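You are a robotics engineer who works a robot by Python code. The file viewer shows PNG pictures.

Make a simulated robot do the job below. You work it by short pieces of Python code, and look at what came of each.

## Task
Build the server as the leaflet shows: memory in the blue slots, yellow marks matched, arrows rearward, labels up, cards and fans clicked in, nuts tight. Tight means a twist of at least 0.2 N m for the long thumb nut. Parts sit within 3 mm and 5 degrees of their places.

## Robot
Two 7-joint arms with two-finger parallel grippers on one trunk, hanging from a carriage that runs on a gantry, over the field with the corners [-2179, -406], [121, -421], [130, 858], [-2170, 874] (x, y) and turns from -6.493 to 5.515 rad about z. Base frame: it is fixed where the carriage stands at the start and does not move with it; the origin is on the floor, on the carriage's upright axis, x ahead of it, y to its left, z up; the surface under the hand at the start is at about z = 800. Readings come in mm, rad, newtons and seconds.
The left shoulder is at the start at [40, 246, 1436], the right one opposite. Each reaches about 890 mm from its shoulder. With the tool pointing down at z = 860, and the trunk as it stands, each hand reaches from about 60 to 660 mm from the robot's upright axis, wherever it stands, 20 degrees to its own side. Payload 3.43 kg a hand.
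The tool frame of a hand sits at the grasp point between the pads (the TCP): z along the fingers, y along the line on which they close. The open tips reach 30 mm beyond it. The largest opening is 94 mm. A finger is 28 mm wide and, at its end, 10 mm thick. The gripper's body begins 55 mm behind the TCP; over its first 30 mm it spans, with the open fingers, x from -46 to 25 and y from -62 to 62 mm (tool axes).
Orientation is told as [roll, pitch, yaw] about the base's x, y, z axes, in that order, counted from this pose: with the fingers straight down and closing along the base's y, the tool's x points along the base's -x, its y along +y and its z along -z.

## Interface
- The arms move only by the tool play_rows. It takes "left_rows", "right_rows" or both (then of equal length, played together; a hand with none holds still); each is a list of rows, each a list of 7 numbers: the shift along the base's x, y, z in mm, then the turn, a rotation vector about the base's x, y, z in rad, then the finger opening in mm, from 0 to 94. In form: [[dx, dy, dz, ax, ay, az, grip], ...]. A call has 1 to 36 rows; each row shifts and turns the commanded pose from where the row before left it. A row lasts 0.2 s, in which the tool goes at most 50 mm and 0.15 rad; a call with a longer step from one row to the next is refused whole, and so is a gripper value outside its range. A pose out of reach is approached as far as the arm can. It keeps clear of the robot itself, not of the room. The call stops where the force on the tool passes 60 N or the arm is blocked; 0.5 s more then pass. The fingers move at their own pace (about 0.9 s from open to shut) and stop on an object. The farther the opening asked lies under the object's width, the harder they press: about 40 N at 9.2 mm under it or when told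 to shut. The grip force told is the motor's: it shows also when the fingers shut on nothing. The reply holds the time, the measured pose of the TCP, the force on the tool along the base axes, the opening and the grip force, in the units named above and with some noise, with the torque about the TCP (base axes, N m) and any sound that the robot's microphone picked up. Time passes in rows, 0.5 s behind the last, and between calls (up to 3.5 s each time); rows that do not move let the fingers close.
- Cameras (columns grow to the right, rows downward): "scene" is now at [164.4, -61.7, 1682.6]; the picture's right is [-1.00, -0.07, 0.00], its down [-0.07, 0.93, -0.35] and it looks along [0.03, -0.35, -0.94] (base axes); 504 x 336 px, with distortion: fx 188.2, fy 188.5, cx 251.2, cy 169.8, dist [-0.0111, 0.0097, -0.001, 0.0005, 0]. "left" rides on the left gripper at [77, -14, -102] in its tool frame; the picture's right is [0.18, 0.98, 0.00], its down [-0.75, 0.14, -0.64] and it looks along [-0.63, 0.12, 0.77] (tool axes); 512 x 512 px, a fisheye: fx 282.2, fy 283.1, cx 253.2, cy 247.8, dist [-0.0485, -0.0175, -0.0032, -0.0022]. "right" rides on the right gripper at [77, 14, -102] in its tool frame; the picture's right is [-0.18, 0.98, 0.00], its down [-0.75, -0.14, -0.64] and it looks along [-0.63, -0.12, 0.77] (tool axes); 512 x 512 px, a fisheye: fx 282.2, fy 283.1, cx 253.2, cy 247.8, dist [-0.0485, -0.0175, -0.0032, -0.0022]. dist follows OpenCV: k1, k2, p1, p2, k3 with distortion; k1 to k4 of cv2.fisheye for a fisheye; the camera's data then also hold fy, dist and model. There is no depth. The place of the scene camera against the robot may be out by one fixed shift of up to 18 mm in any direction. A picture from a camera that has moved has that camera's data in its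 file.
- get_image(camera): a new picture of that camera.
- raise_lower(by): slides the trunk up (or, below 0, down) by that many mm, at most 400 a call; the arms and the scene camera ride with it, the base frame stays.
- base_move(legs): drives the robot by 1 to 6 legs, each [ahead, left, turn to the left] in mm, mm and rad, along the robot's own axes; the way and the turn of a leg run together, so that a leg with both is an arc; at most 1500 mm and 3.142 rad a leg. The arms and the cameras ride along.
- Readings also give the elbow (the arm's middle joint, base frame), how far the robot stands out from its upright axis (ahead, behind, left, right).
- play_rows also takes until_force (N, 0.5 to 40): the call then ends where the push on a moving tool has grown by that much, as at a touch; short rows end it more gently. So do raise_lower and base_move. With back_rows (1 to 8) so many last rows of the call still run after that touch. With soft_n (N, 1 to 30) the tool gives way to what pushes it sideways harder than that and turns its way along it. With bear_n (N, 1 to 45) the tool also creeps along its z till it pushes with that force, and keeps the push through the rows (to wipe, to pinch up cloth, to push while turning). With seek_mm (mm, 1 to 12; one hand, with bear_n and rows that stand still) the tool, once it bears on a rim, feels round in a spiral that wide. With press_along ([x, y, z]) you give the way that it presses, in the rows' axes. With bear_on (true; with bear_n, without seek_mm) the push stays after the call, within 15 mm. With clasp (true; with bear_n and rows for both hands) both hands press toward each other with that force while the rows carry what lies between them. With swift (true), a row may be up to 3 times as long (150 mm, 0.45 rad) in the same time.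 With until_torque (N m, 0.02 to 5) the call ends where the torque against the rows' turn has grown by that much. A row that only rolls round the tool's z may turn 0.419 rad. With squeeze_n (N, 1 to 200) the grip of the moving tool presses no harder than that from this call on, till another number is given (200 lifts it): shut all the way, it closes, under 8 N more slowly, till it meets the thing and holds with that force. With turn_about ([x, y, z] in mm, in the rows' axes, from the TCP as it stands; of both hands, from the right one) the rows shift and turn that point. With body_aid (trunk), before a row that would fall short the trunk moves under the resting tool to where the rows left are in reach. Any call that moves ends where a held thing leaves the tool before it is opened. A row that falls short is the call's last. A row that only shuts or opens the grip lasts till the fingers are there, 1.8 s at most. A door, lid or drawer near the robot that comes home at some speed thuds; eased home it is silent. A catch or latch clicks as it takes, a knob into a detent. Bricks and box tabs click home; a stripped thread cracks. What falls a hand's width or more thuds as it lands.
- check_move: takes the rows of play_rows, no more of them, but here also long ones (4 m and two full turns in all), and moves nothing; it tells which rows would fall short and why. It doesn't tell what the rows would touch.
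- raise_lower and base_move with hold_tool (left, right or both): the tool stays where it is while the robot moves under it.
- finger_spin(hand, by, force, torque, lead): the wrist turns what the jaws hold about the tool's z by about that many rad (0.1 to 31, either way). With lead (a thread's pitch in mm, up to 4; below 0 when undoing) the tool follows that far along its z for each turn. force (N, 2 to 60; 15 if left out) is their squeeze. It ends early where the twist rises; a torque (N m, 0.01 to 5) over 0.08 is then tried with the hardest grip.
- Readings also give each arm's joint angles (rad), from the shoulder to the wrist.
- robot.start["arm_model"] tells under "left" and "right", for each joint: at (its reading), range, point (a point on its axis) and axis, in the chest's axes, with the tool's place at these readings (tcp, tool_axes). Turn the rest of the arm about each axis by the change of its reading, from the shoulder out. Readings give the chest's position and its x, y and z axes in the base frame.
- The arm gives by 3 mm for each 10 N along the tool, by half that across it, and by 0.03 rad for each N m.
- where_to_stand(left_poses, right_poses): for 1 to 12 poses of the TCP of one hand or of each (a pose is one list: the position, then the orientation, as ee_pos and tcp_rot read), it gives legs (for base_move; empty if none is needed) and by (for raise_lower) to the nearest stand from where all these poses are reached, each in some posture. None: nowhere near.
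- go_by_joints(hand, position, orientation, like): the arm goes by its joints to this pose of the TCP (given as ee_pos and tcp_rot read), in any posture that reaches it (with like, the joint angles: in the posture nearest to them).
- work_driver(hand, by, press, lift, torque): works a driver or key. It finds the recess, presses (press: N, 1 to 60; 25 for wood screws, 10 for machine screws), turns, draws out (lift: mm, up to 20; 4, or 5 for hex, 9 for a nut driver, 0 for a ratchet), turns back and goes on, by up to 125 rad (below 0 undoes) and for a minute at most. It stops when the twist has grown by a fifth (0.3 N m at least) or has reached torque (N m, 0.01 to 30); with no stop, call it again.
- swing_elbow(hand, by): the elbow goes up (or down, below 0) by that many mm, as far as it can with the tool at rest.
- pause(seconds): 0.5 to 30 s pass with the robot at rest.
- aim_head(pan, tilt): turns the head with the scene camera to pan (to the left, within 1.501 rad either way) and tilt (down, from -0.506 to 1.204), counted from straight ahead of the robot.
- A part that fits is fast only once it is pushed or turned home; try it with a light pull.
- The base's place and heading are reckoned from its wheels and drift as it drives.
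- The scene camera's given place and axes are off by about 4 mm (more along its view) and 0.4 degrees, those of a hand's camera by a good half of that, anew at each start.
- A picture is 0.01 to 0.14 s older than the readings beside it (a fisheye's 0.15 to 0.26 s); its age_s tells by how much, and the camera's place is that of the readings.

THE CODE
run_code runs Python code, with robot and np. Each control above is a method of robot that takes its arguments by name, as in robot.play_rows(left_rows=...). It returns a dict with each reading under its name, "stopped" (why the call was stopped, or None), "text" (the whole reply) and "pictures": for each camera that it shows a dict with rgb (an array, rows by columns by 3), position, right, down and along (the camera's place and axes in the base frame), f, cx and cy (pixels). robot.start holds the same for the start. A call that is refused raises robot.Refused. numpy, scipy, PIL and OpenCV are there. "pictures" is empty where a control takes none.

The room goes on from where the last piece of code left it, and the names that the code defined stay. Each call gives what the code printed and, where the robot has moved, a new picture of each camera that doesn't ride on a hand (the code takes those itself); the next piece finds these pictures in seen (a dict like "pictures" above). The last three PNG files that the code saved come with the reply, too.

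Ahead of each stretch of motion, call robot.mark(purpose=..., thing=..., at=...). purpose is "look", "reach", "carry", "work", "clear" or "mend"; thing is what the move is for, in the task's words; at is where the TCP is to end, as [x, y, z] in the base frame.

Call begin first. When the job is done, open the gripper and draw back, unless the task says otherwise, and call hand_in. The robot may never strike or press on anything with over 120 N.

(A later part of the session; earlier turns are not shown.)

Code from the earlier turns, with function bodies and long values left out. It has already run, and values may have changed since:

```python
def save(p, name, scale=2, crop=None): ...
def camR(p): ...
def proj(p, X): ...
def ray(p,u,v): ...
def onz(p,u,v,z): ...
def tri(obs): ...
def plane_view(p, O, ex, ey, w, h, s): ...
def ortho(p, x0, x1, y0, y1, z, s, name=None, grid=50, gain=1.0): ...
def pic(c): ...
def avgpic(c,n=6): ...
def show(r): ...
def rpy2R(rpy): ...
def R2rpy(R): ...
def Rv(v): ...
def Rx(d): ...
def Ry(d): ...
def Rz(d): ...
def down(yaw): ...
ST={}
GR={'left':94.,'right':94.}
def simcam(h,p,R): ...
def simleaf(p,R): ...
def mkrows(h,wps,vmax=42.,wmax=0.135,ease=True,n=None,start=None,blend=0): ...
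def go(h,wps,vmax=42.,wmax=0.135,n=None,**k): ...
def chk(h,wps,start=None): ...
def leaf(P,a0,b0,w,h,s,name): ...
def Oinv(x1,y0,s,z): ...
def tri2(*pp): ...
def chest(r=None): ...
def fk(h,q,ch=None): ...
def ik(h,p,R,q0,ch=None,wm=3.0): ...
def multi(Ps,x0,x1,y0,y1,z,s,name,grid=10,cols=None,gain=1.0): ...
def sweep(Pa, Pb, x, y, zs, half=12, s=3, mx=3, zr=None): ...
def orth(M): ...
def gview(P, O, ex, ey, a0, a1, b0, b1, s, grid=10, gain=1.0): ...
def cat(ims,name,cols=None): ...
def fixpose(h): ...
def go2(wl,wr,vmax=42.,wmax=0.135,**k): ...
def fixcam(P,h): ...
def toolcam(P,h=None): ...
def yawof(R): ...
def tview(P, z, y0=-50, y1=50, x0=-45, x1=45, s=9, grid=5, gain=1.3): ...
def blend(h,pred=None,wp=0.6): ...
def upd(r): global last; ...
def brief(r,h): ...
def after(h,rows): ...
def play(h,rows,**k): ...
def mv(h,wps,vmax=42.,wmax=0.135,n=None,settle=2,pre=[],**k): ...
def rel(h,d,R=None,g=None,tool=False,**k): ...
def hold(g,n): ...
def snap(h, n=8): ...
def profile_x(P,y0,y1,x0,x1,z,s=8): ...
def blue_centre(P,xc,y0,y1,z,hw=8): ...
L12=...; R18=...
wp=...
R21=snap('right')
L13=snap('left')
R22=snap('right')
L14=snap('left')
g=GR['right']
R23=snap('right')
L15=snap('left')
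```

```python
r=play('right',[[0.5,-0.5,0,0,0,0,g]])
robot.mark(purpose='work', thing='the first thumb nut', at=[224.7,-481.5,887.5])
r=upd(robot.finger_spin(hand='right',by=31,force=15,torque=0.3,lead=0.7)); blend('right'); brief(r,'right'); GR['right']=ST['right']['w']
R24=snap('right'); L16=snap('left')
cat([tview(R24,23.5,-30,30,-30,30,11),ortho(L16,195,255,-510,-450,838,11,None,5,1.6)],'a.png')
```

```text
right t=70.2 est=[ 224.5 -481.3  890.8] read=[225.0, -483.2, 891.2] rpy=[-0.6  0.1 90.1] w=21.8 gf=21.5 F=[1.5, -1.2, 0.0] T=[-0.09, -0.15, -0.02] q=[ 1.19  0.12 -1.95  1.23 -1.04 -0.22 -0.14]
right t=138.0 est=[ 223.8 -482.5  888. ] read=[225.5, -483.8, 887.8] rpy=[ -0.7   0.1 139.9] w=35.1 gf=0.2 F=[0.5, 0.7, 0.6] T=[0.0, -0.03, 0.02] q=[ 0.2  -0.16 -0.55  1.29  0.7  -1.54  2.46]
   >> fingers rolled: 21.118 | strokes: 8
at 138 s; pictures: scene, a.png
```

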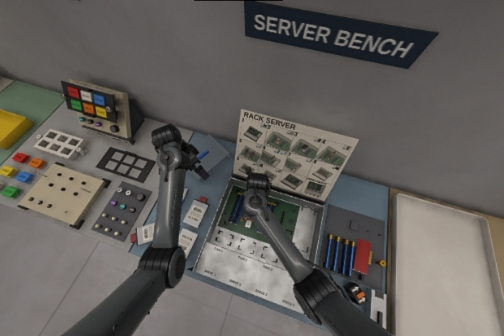

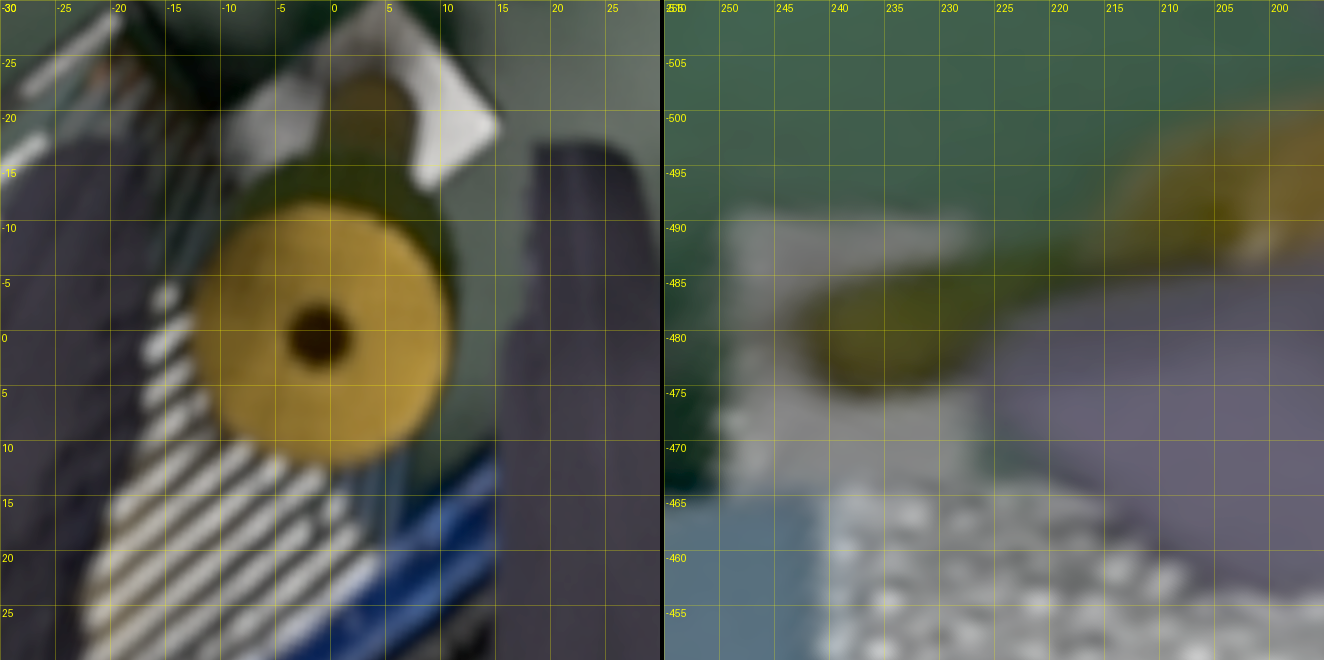

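```python
print(r['stopped']); print(r['text']); print([k for k in r.keys()])
multi([L12,L15,L16],215,260,-500,-462,838,10,'a.png',5,gain=1.8)
```

```text
None
clock: 138.0
left_ee_pos: [479.4, -498.4, 1010.6]
left_tcp_rot: [-0.188, -0.091, -2.003]
left_wrist_force: [0.0, -0.7, -0.3]
left_mean force: [-0.33, 0.13, 0.18]
left_wrist_torque: [0.02, 0.0, 0.03]
left_grip_width: 93.9
left_gripper_force: 0.1
left_joint angles: [0.393, -0.082, 0.023, 1.438, 0.353, -1.909, -1.079]
left_elbow: [383.0, -171.1, 1134.4]
right_ee_pos: [225.5, -483.8, 887.8]
right_tcp_rot: [-0.011, 0.003, 2.443]
right_wrist_force: [0.5, 0.7, 0.6]
right_mean force: [0.33, 0.36, -0.68]
right_wrist_torque: [0.0, -0.03, 0.02]
right_grip_width: 35.1
right_gripper_force: 0.2
right_joint angles: [0.201, -0.164, -0.55, 1.293, 0.696, -1.539, 2.457]
right_elbow: [-13.1, -226.9, 1115.8]
trunk travel left (down, up): [-591.0, 190.0]
robot x, y, heading: [113.7, -49.7, -1.258]
stands out: [602.0, 94.0, 308.0, 312.0]
chest position: [115.2, -50.2, 1437.7]
chest axes: [[0.307, -0.9517, 0.0], [0.9517, 0.307, 0.0], [0.0, 0.0, 1.0]]
head pan, tilt: [0.0, 1.15]
fingers rolled: 21.118
strokes: 8
['stopped', 'text', 'clock', 'left_ee_pos', 'left_tcp_rot', 'left_wrist_force', 'left_mean force', 'left_wrist_torque', 'left_grip_width', 'left_gripper_force', 'left_joint angles', 'left_elbow', 'right_ee_pos', 'right_tcp_rot', 'right_wrist_force', 'right_mean force', 'right_wrist_torque', 'right_grip_width', 'right_gripper_force', 'right_joint angles', 'right_elbow', 'trunk travel left (down, up)', 'robot x, y, heading', 'stands out', 'chest position', 'chest axes', 'head pan, tilt', 'fingers rolled', 'strokes', 'pictures']
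at 138 s; pictures: a.png
```

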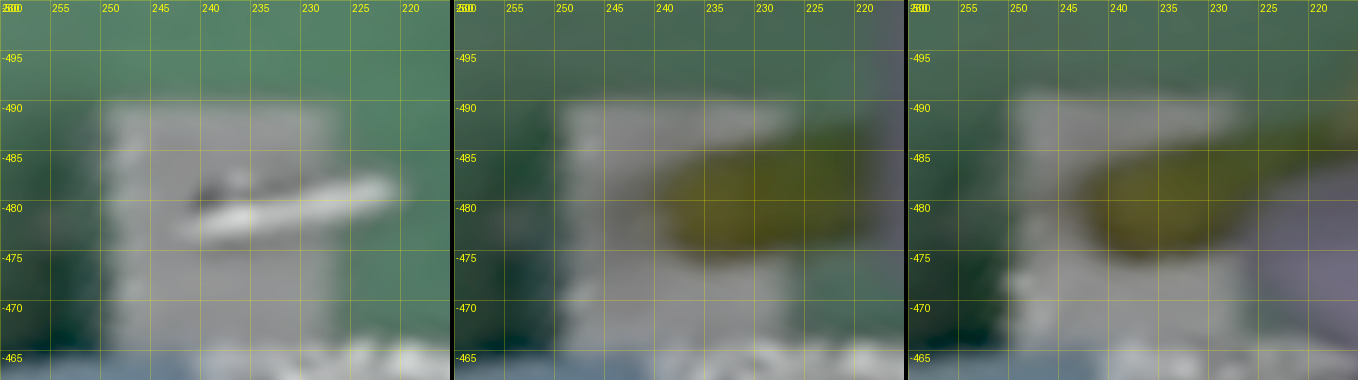

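```python
r=upd(robot.finger_spin(hand='right',by=14,force=15,torque=0.3,lead=0.7)); blend('right'); brief(r,'right'); GR['right']=ST['right']['w']; print(r['stopped'])
R25=snap('right'); L17=snap('left')
cat([tview(R25,23.5,-30,30,-30,30,11),ortho(L17,195,255,-510,-450,838,11,None,5,1.6)],'a.png')
```

```text
right t=186.2 est=[ 225.1 -483.3  887.8] read=[225.3, -482.3, 887.1] rpy=[  0.2   0.2 -92.9] w=34.7 gf=0.0 F=[0.1, -0.5, -1.6] T=[-0.03, -0.04, 0.0] q=[ 0.19 -0.09 -0.44  1.35 -0.21 -1.56  1.03]
   >> fingers rolled: 7.016 | strokes: 5 | stopped: the twist at the wrist rose to the torque asked for
the twist at the wrist rose to the torque asked for
at 186 s; pictures: scene, a.png
```

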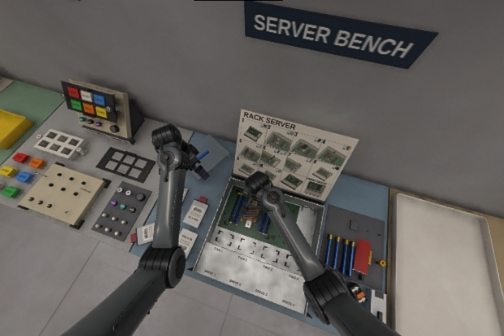

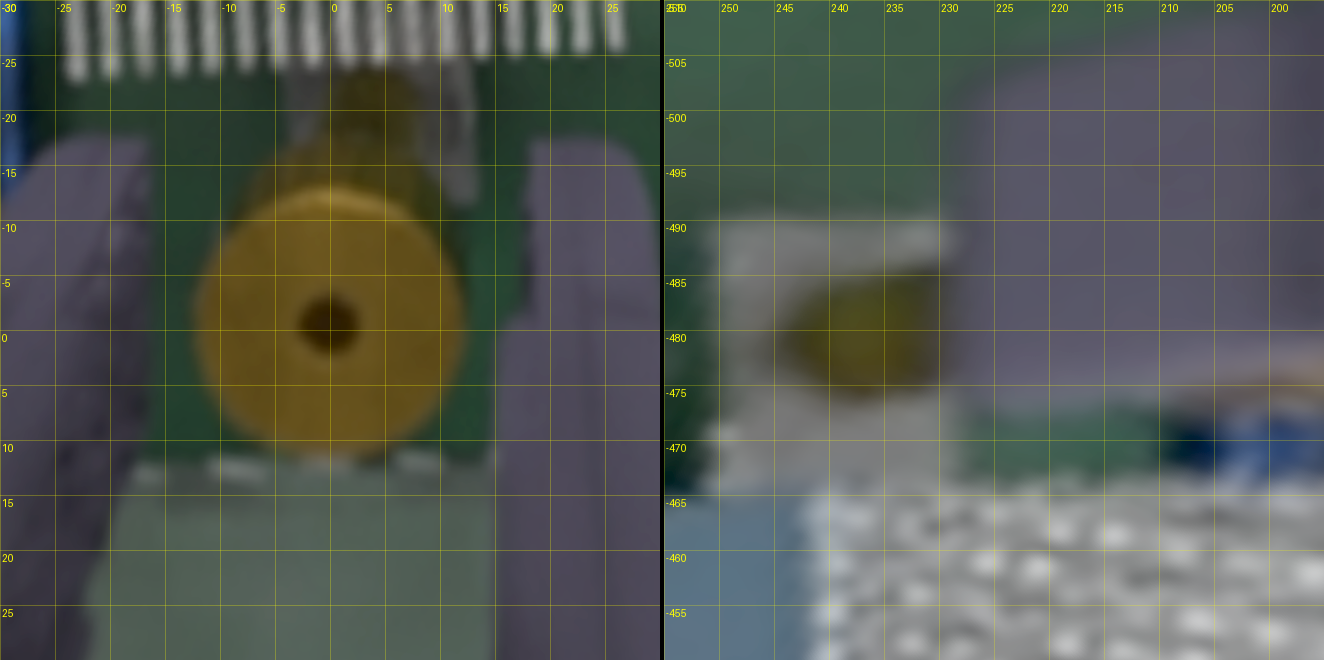

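```python
p0=ST['right']['p']
wp=[(p0+[0,0,25],None,None),([190,-478,955],down(-90),None),([-250,-420,955],down(-90),42),([-331,-402,925],None,None),([-331,-401,897],None,None)]
c=chk('right',wp)
if 'every row' in c['text']:
    robot.mark(purpose='reach', thing='the second thumb nut', at=[-331,-401,897])
    r=mv('right',wp)
    R26=snap('right'); save(R26,'r.png',2)
    multi([R26],-370,-280,-445,-355,844,8,'a.png',5,gain=1.3)
```

```text
right hand would fall short: row 12, 13 (row 12: the arm would meet the robot's body; short by 15.0 mm and 0.0 rad; another posture of the arm reaches the last pose; with body_aid the robot looks for a place from which the rows are in reach)
at 186 s; pictures: scene
```

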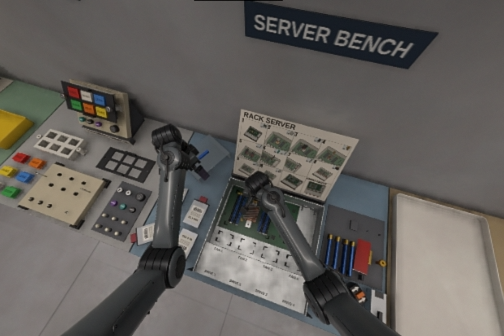

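```python
for y in (-30,-50,-150):
    wp=[(p0+[0,0,25],None,None),([190,-478,950],down(-90),None),([-100,-450,950],down((y-90)/2),42),([-280,-410,935],down(y),None),([-331,-401,897],None,None)]
    back=[([-331,-401,868],None,None),([-331,-401,930],None,None),([-130,-400,985],None,None),([190,-380,980],down(-90),None),([225,-378,950],None,None),([225,-378,890],None,None)]
    print(y); c=chk('right',wp+back)
```

```text
-30
right hand would fall short: row 9, 10, 13, 23, 24, 25, 26, 27, 28, 29, 30, 31 (row 9: the arm would meet the robot's body; short by 25.0 mm and 0.052 rad; another posture of the arm reaches the last pose; with body_aid the robot looks for a place from which the rows are in reach)
-50
right hand would fall short: row 19, 24, 25, 26, 27, 28, 29, 30 (row 19: the arm would meet the robot's body; short by 20.0 mm and 0.0 rad; another posture of the arm reaches the last pose; with body_aid the robot looks for a place from which the rows are in reach)
-150
every row is in reach
at 186 s; pictures: scene
```

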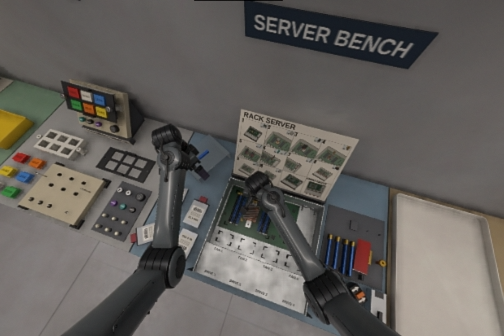

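```python
robot.mark(purpose='reach', thing='the second thumb nut', at=[-331,-401,897])
r=mv('right',wp)
R26=snap('right'); save(R26,'r.png',2)
multi([R26],-370,-280,-445,-355,844,8,'a.png',5,gain=1.3)
```

```text
right t=189.9 est=[-331.7 -400.4  897.8] read=[-332.3, -398.6, 897.9] rpy=[   0.2    0.1 -150. ] w=41.8 gf=0.0 F=[-0.3, 0.7, -0.8] T=[0.01, 0.0, 0.03] q=[-0.09 -0.18  1.06  1.83  0.05 -1.63  0.24]
at 190 s; pictures: scene, r.png, a.png
```

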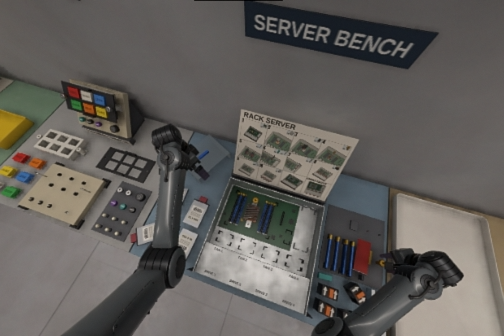

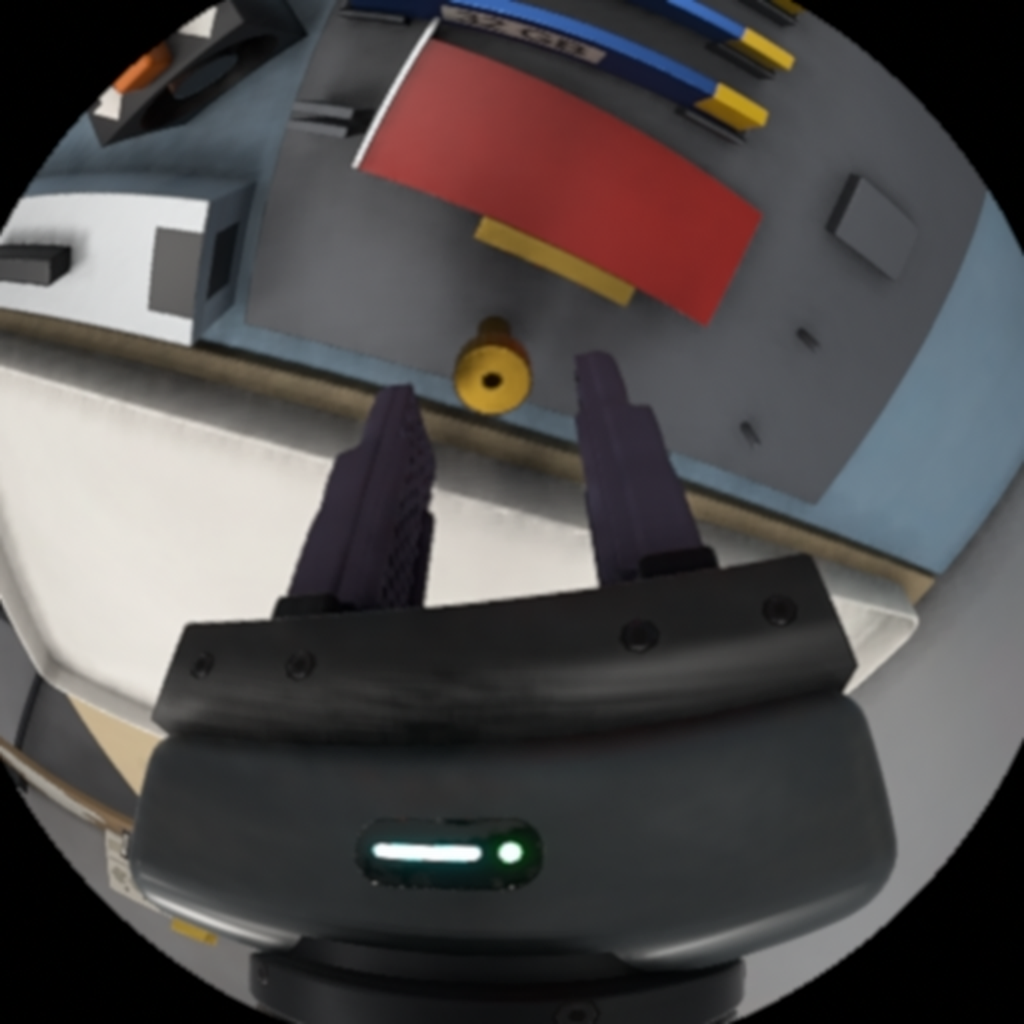

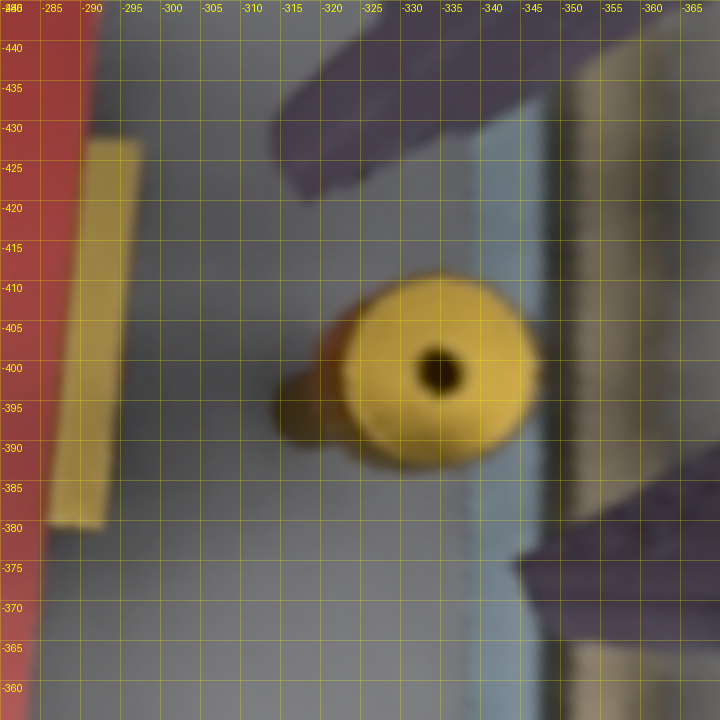

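```python
r=mv('right',[([-334.8,-398.6,880],None,34),([-334.8,-398.6,868],None,34)],vmax=12)
R27=snap('right'); cat([tview(R27,23.5,-30,30,-30,30,12)],'a.png')
```

```text
right t=191.2 est=[-334.2 -398.1  867.9] read=[-332.9, -397.1, 867.1] rpy=[   0.3    0.2 -150. ] w=33.8 gf=0.1 F=[-0.7, 0.3, -0.3] T=[0.05, 0.03, 0.01] q=[-0.08 -0.17  1.07  1.74  0.05 -1.55  0.23]
at 191 s; pictures: scene, a.png
```

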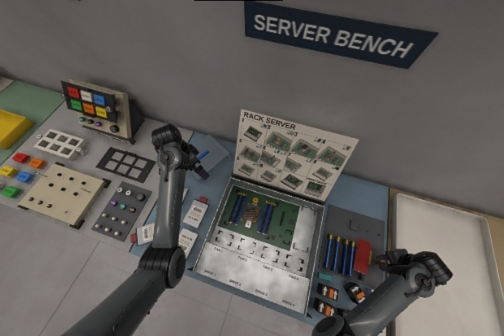

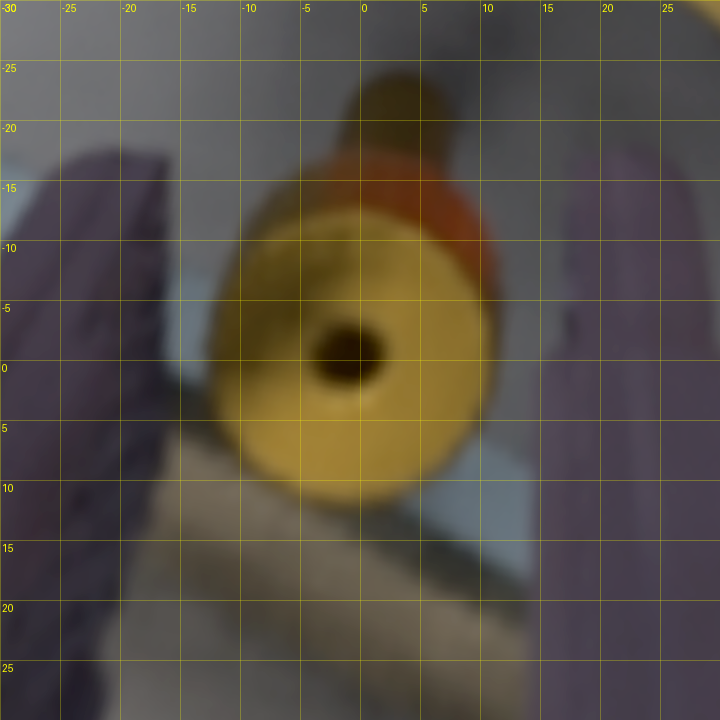

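```python
d=ST['right']['R']@np.array([0,-0.9,0])
r=play('right',[[*d,0,0,0,34]]+hold(34,1)+hold(27,2)+hold(17,3)); print(r['right_elbow'])
p0=ST['right']['p']
wp=[(p0+[0,0,20],None,None),(p0+[0,0,62],None,None),([-130,-400,985],None,None),([190,-380,980],down(-90),None),([225.5,-378,950],None,None),([225.5,-378,911],None,None)]
c=chk('right',wp)
if 'every row' in c['text']:
    robot.mark(purpose='carry', thing='the second thumb nut', at=[225.5,-378,911])
    r=mv('right',wp,pre=[[0,0,4,0,0,0,17]])
    R28=snap('right'); L18=snap('left'); save(R28,'r.png',2)
    multi([R28,L18],195,255,-405,-345,838,11,'a.png',5,gain=1.5)
    cat([tview(R28,23.5,-30,30,-30,30,12)],'b.png')
```

```text
right t=193.6 est=[-334.9 -397.4  867.8] read=[-335.0, -396.9, 867.7] rpy=[   0.3    0.2 -150. ] w=21.9 gf=20.3 F=[0.1, -0.5, 0.9] T=[-0.01, -0.01, 0.05] q=[-0.08 -0.17  1.08  1.73  0.05 -1.55  0.23]
[-82.2, -141.5, 1098.9]
every row is in reach
right t=197.9 est=[ 225.9 -378.2  910.6] read=[227.1, -377.4, 910.0] rpy=[ -0.1  -0.2 -90. ] w=21.9 gf=20.3 F=[0.7, 0.2, -0.4] T=[0.01, 0.01, -0.01] q=[ 0.   -0.01 -0.65  1.65 -0.16 -1.66  1.12]
at 198 s; pictures: scene, r.png, a.png, b.png
```

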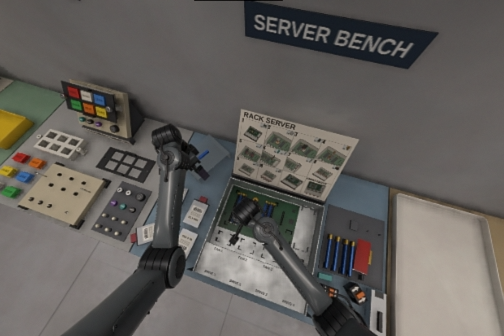

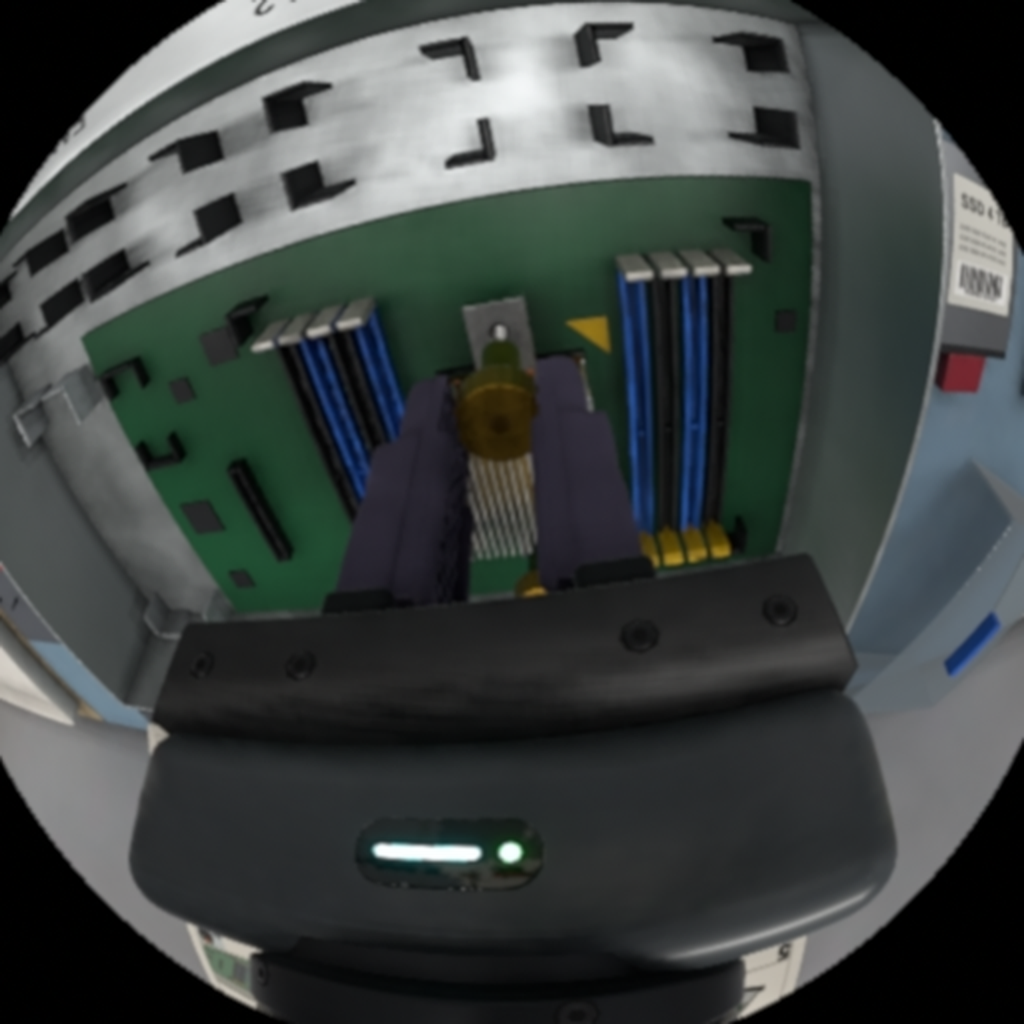

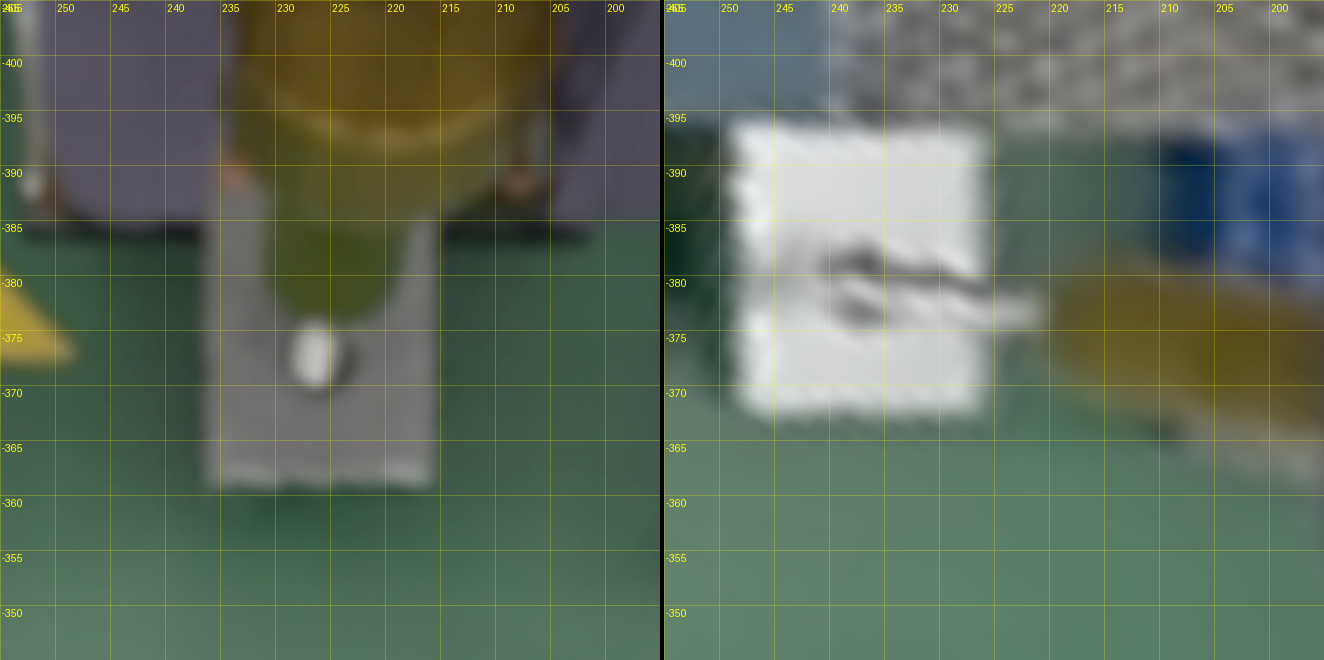

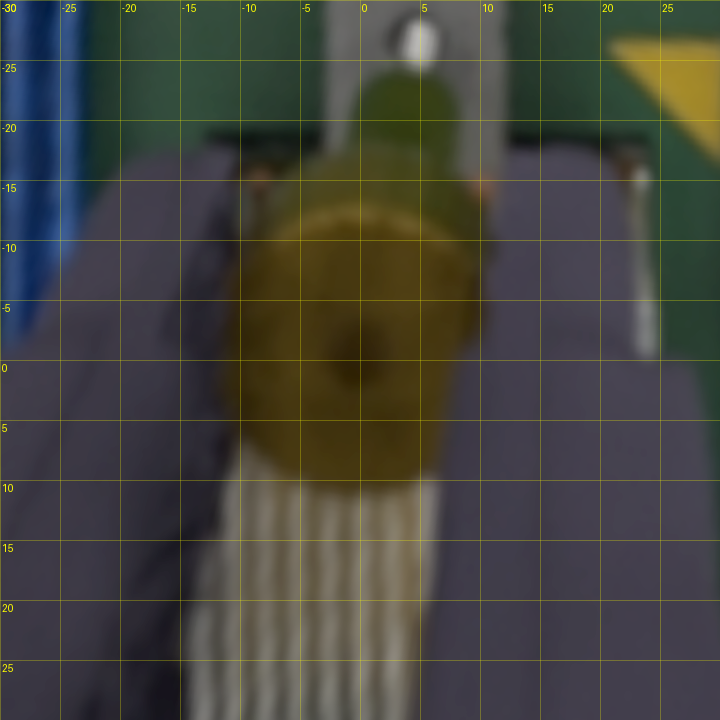

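```python
g=GR['right']
r=play('right',[[-0.7,-0.4,-2,0,0,0,g]]+[[0,0,-1.6,0,0,0,g]]*14,until_force=4)
R29=snap('right'); L19=snap('left')
multi([R29,L19],195,255,-405,-345,838,11,'a.png',5,gain=1.6)
```

```text
right t=201.3 est=[ 226.7 -378.7  890.9] read=[227.0, -378.4, 890.7] rpy=[ -0.1  -0.2 -90. ] w=21.9 gf=19.6 F=[-0.8, -0.8, -0.2] T=[-0.05, 0.01, 0.02] q=[ 0.01 -0.01 -0.65  1.6  -0.15 -1.61  1.12]
   >> stopped in row 14 (right hand): the force on the tool changed by as much as was asked; the commanded pose now lies on the row's line, as far along as the tool got
at 201 s; pictures: scene, a.png
```

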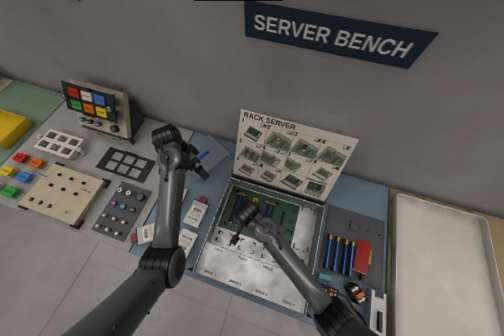

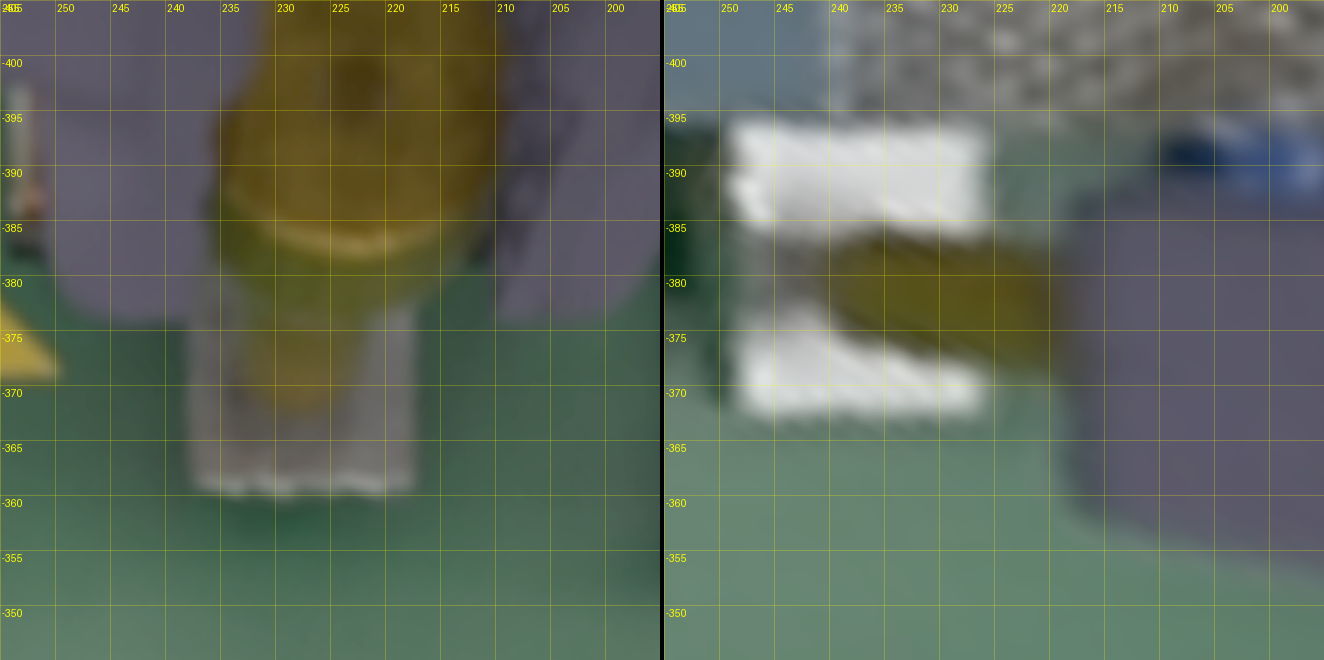

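```python
robot.mark(purpose='work', thing='the second thumb nut', at=[226.5,-378.7,887.5])
for i in range(2):
    r=upd(robot.finger_spin(hand='right',by=31 if i==0 else 12,force=15,torque=0.3,lead=0.7)); blend('right'); brief(r,'right'); GR['right']=ST['right']['w']; print(r['stopped'])
    if r['stopped']: break
R30=snap('right'); L20=snap('left')
cat([tview(R30,23.5,-30,30,-30,30,11),ortho(L20,190,270,-505,-350,838,5,None,5,1.6)],'a.png')
```

```text
right t=265.4 est=[ 225.3 -377.7  888.9] read=[225.3, -379.3, 888.2] rpy=[  0.4  -0.5 109.2] w=35.3 gf=0.1 F=[0.2, 0.1, -0.5] T=[0.0, 0.03, 0.0] q=[ 0.14 -0.16 -0.88  1.35  1.48 -1.58  2.53]
   >> fingers rolled: 18.5 | strokes: 7
None
right t=329.0 est=[ 224.  -377.9  886.7] read=[224.9, -379.0, 886.3] rpy=[ -0.2  -1.2 142.5] w=34.9 gf=0.0 F=[0.8, -0.7, 0.2] T=[-0.05, -0.02, -0.01] q=[ 0.11 -0.09 -0.9   1.43  1.19 -1.62  2.25]
   >> fingers rolled: 12.008 | strokes: 7
None
at 329 s; pictures: scene, a.png
```

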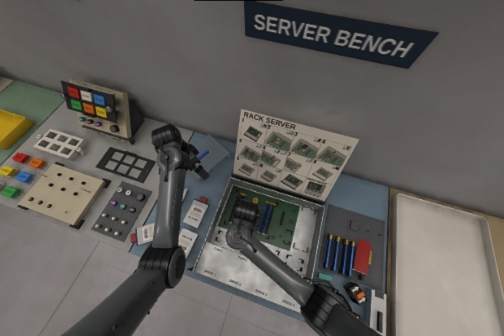

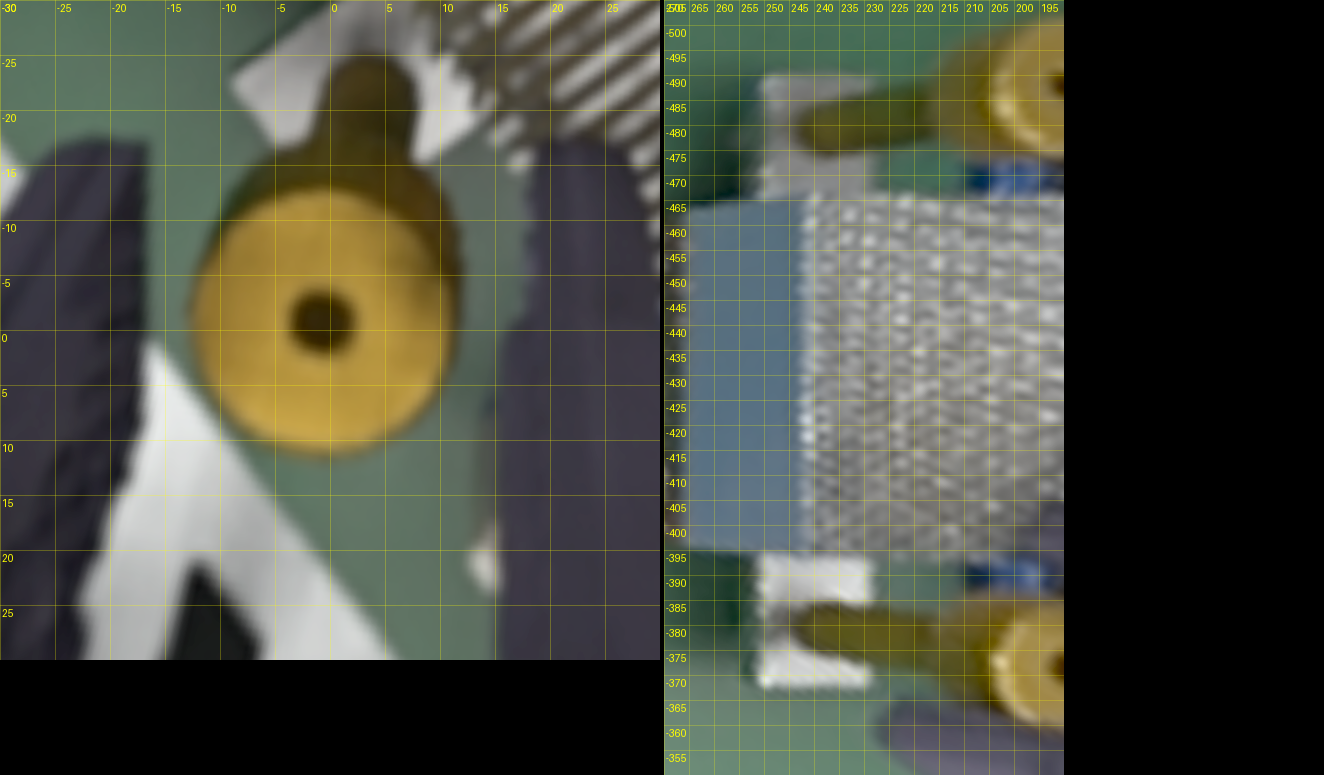

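```python
r=upd(robot.finger_spin(hand='right',by=6,force=15,torque=0.3,lead=0.5)); blend('right'); brief(r,'right'); GR['right']=ST['right']['w']; print(r['stopped'])
R31=snap('right'); L21=snap('left')
cat([tview(R31,23.5,-30,30,-30,30,11),ortho(L21,190,270,-505,-350,838,5,None,5,1.6)],'a.png')
```

```text
right t=360.3 est=[ 225.6 -377.7  887.2] read=[226.4, -378.7, 887.1] rpy=[ -0.4  -0.9 160.2] w=36.5 gf=0.0 F=[-1.0, 0.3, -0.6] T=[-0.01, -0.03, -0.01] q=[ 0.1  -0.08 -0.88  1.45  1.08 -1.61  2.03]
   >> fingers rolled: 6.004 | strokes: 3
None
at 360 s; pictures: scene, a.png
```

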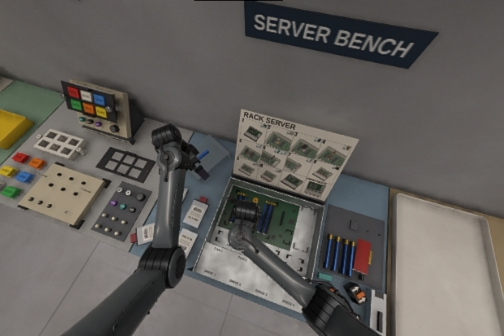

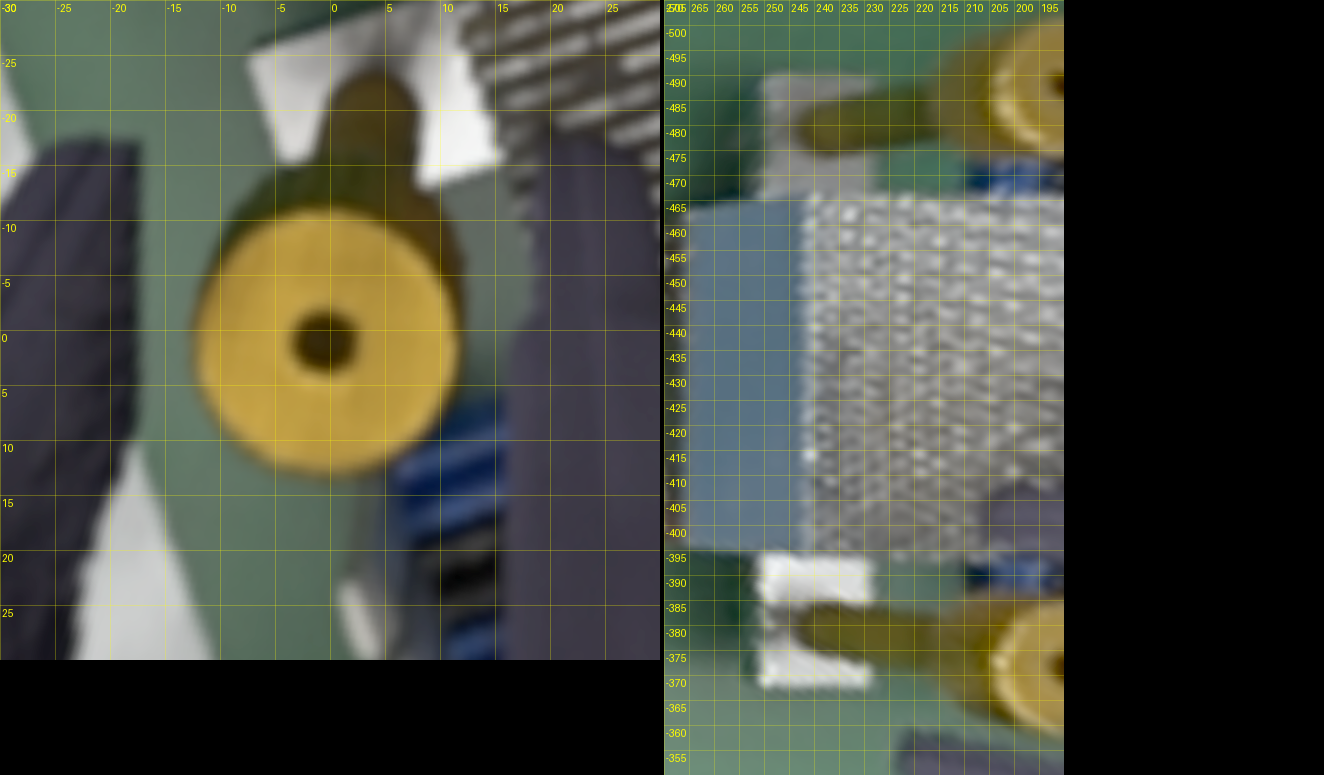

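```python
def roll(h,a,n,g,**k):
    ax=ST[h]['R'][:,2]
    return play(h,[[0,0,0,*(ax*a/n),g]]*n,**k)
d=ST['right']['R']@np.array([-1.0,-0.4,0.5])
r=play('right',[[*d,0,0,0,30]]+hold(0,5))
r=roll('right',0.6,12,0,until_torque=0.3); print(r['stopped'])
r=upd(robot.pause(seconds=0.5)); brief(r,'right')
```

```text
right t=362.0 est=[ 224.5 -377.3  886.3] read=[224.9, -378.3, 885.7] rpy=[ -0.4  -0.9 160.3] w=23.1 gf=39.6 F=[-0.2, -0.1, 0.0] T=[0.16, -0.08, 0.06] q=[ 0.1  -0.08 -0.88  1.45  1.08 -1.61  2.03]
right t=365.2 est=[ 224.  -376.7  886.3] read=[224.9, -377.9, 885.7] rpy=[ -0.2  -1.2 131.8] w=21.1 gf=39.9 F=[0.8, -0.1, 0.5] T=[0.02, 0.05, -0.08] q=[ 0.1  -0.09 -0.88  1.43  1.18 -1.61  2.43]
   >> stopped in row 12 (right hand): the torque grew by the amount asked; the commanded pose is now the measured one
stopped in row 12 (right hand): the torque grew by the amount asked; the commanded pose is now the measured one
right t=365.7 est=[ 224.  -376.7  886.3] read=[224.9, -377.9, 885.7] rpy=[ -0.2  -1.2 131.8] w=21.1 gf=40.0 F=[1.8, 0.0, 1.1] T=[-0.1, 0.06, -0.06] q=[ 0.1  -0.09 -0.88  1.43  1.18 -1.61  2.43]
at 366 s; pictures: scene
```

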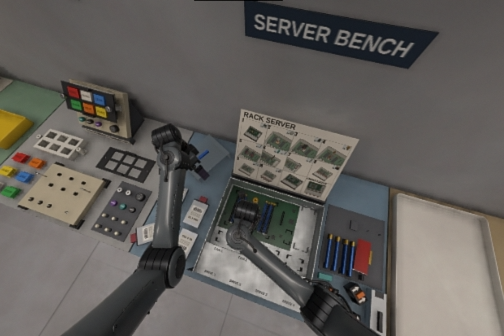

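```python
for i in range(8):
    ax=ST['right']['R'][:,2]
    r=play('right',[[0,0,0,*(ax*0.015),0]]+hold(0,2))
    if r['right_wrist_torque'][2]>0.27: break
```

```text
right t=366.3 est=[ 224.  -376.7  886.3] read=[224.9, -377.9, 885.7] rpy=[ -0.2  -1.1 131.3] w=21.1 gf=40.0 F=[-1.0, 1.5, 0.4] T=[-0.08, 0.14, 0.29] q=[ 0.1  -0.09 -0.88  1.43  1.18 -1.61  2.44]
at 366 s; pictures: scene
```

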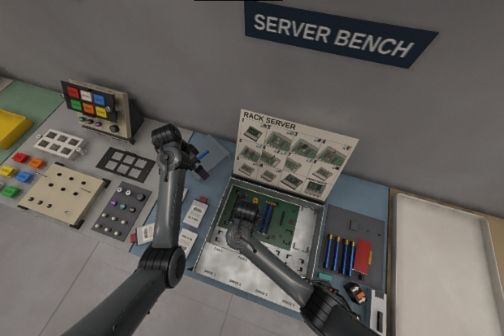

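```python
ax=ST['right']['R'][:,2]
robot.mark(purpose='reach', thing='the first thumb nut', at=[225,-483,887])
p0=ST['right']['p']
wp=[(p0+[0,0,18],None,36),([225,-483,905],down(175),None),([225,-483,887],None,None)]
chk('right',wp)
r=mv('right',wp,pre=[[0,0,0,*(-ax*0.012),36]]+hold(36,2),vmax=22)
R32=snap('right'); cat([tview(R32,23.5,-30,30,-30,30,11)],'a.png')
```

```text
every row is in reach
right t=369.2 est=[ 225.5 -483.2  887.4] read=[227.2, -484.6, 886.9] rpy=[ -0.   -0.1 175. ] w=36.6 gf=0.0 F=[-0.4, -0.1, -0.3] T=[0.0, 0.01, -0.01] q=[ 0.21 -0.16 -0.57  1.28  0.71 -1.54  1.85]
at 369 s; pictures: scene, a.png
```

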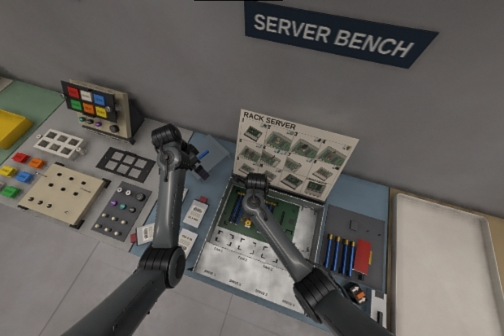

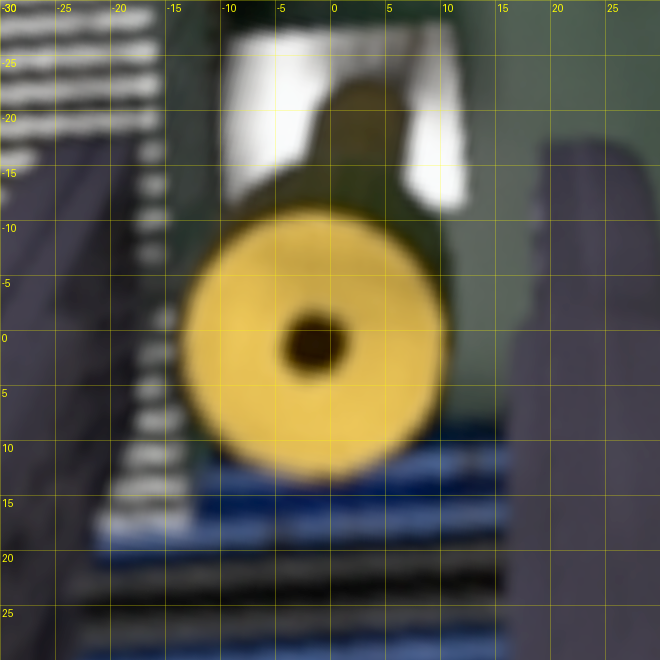

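```python
robot.mark(purpose='work', thing='the first thumb nut', at=[224.2,-481.8,886.5])
d=ST['right']['R']@np.array([-1.2,-1.5,0.7])
r=play('right',[[*d,0,0,0,31]]+hold(0,5))
r=roll('right',0.9,18,0,until_torque=0.3)
if r['stopped']:
    for i in range(4):
        ax=ST['right']['R'][:,2]
        r=play('right',[[0,0,0,*(ax*0.014),0]]+hold(0,2))
        if r['right_wrist_torque'][2]>0.25: break
```

```text
right t=370.9 est=[ 224.4 -481.8  886.7] read=[225.8, -482.9, 887.0] rpy=[  0.   -0.1 175.2] w=21.7 gf=40.2 F=[0.7, 1.3, 0.0] T=[-0.11, 0.02, 0.14] q=[ 0.21 -0.16 -0.57  1.29  0.71 -1.54  1.85]
right t=371.7 est=[ 225.  -481.8  887.1] read=[225.9, -482.9, 887.0] rpy=[ -0.   -0.1 174.5] w=21.8 gf=40.0 F=[-0.3, -0.9, 0.5] T=[0.05, -0.01, 0.15] q=[ 0.21 -0.16 -0.57  1.29  0.72 -1.54  1.85]
   >> stopped in row 2 (right hand): the torque grew by the amount asked; the commanded pose is now the measured one
right t=372.4 est=[ 224.9 -481.9  887.1] read=[225.9, -482.9, 887.0] rpy=[ -0.   -0.1 174.4] w=21.8 gf=40.0 F=[0.7, 0.6, -0.1] T=[-0.18, 0.09, 0.36] q=[ 0.21 -0.16 -0.57  1.29  0.72 -1.54  1.85]
at 372 s; pictures: scene
```

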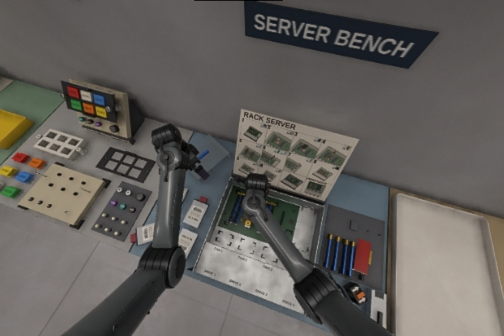

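```python
robot.mark(purpose='clear', thing='the first thumb nut', at=[225,-482,915])
ax=ST['right']['R'][:,2]; p0=ST['right']['p']
r=mv('right',[(p0+[0,0,22],None,36)],pre=[[0,0,0,*(-ax*0.012),36]]+hold(36,2),vmax=16,settle=0)
for yaw in (-90,):
  for xs,xt in ((-118,151),(-218,299)):
    wp=[([200,-470,945],down(-170),24),([50,-430,950],down(-120),None),([xs,-378,930],down(yaw),None),([xs,-378,853],None,None),([xs,-378,900],None,None),([xs+20,-385,955],None,None),([xt-20,-430,955],None,None),([xt,-430,910],None,None),([xt,-430,858],None,None)]
    chk('right',wp)
multi([R18,R26],-240,-100,-460,-290,836,5,'a.png',10,gain=1.3)
```

```text
right t=374.1 est=[ 224.2 -482.   908.9] read=[225.2, -482.7, 908.3] rpy=[ -0.   -0.1 174.3] w=35.8 gf=0.0 F=[-0.2, -0.1, 0.2] T=[0.01, -0.01, 0.0] q=[ 0.22 -0.12 -0.62  1.35  0.76 -1.62  1.86]
every row is in reach
right hand would fall short: row 16, 18, 21, 34 (row 16: the arm would meet the robot's body; short by 10.0 mm and 0.017 rad; another posture of the arm reaches the last pose; with body_aid the robot looks for a place from which the rows are in reach)
at 374 s; pictures: scene, a.png
```

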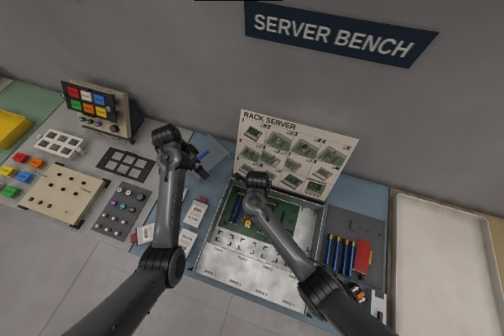

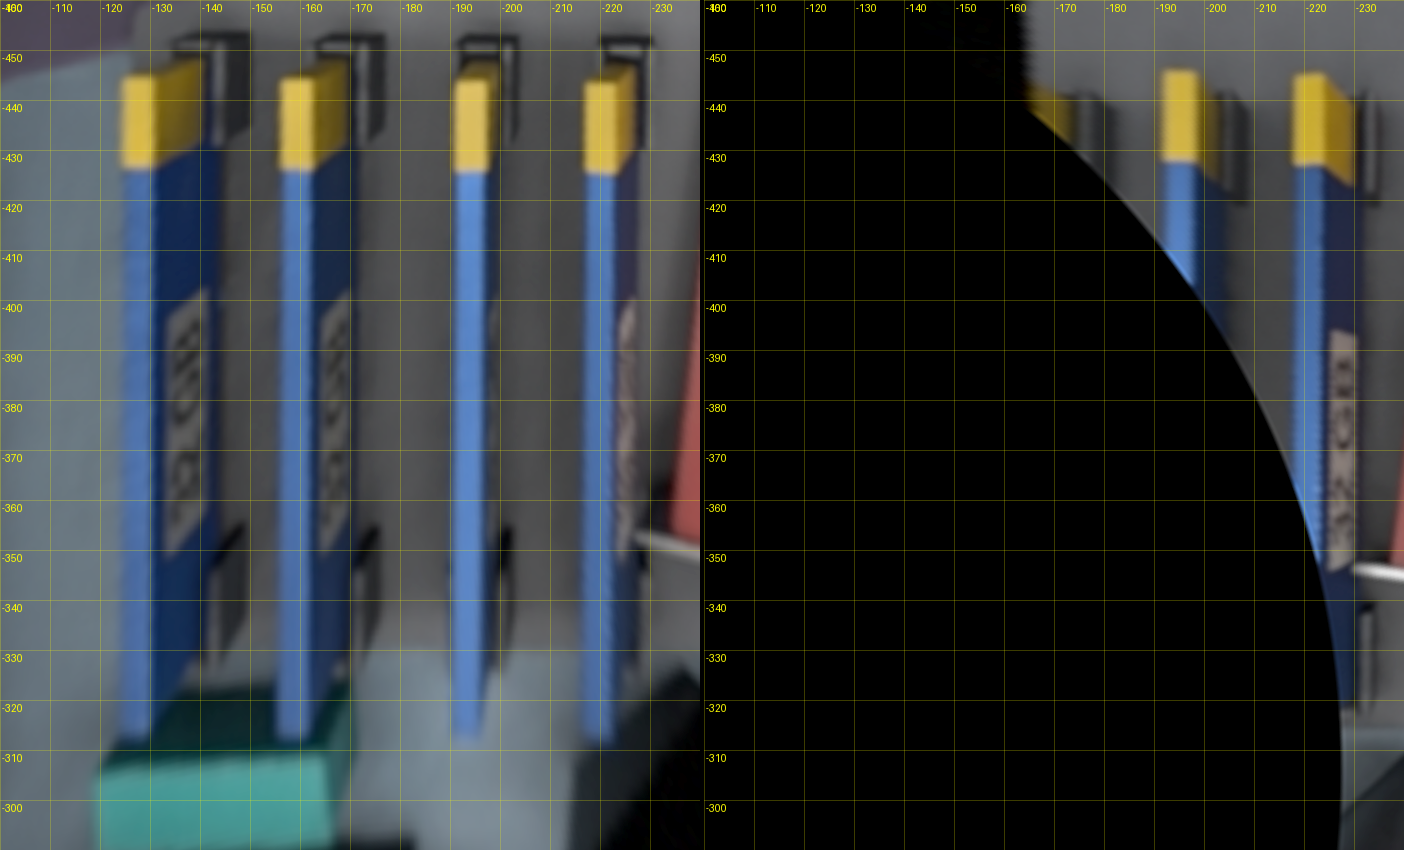

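```python
wp=[([200,-470,945],down(-170),24),([50,-430,950],down(-120),None),([-115,-382,935],down(-90),None),([-127,-378,885],None,22)]
robot.mark(purpose='reach', thing='the first memory stick', at=[-127,-378,885])
r=mv('right',wp)
R33=snap('right'); save(R33,'r.png',2)
multi([R33],-240,-100,-460,-290,836,5,'a.png',10,gain=1.3)
```

```text
right t=377.8 est=[-127.6 -378.6  885.2] read=[-127.8, -378.8, 885.1] rpy=[  0.2  -0.1 -90. ] w=21.6 gf=0.1 F=[0.4, 0.4, 0.6] T=[-0.02, 0.03, 0.01] q=[-0.49 -0.2   0.32  2.04  0.18 -1.51 -0.25]
at 378 s; pictures: scene, r.png, a.png
```

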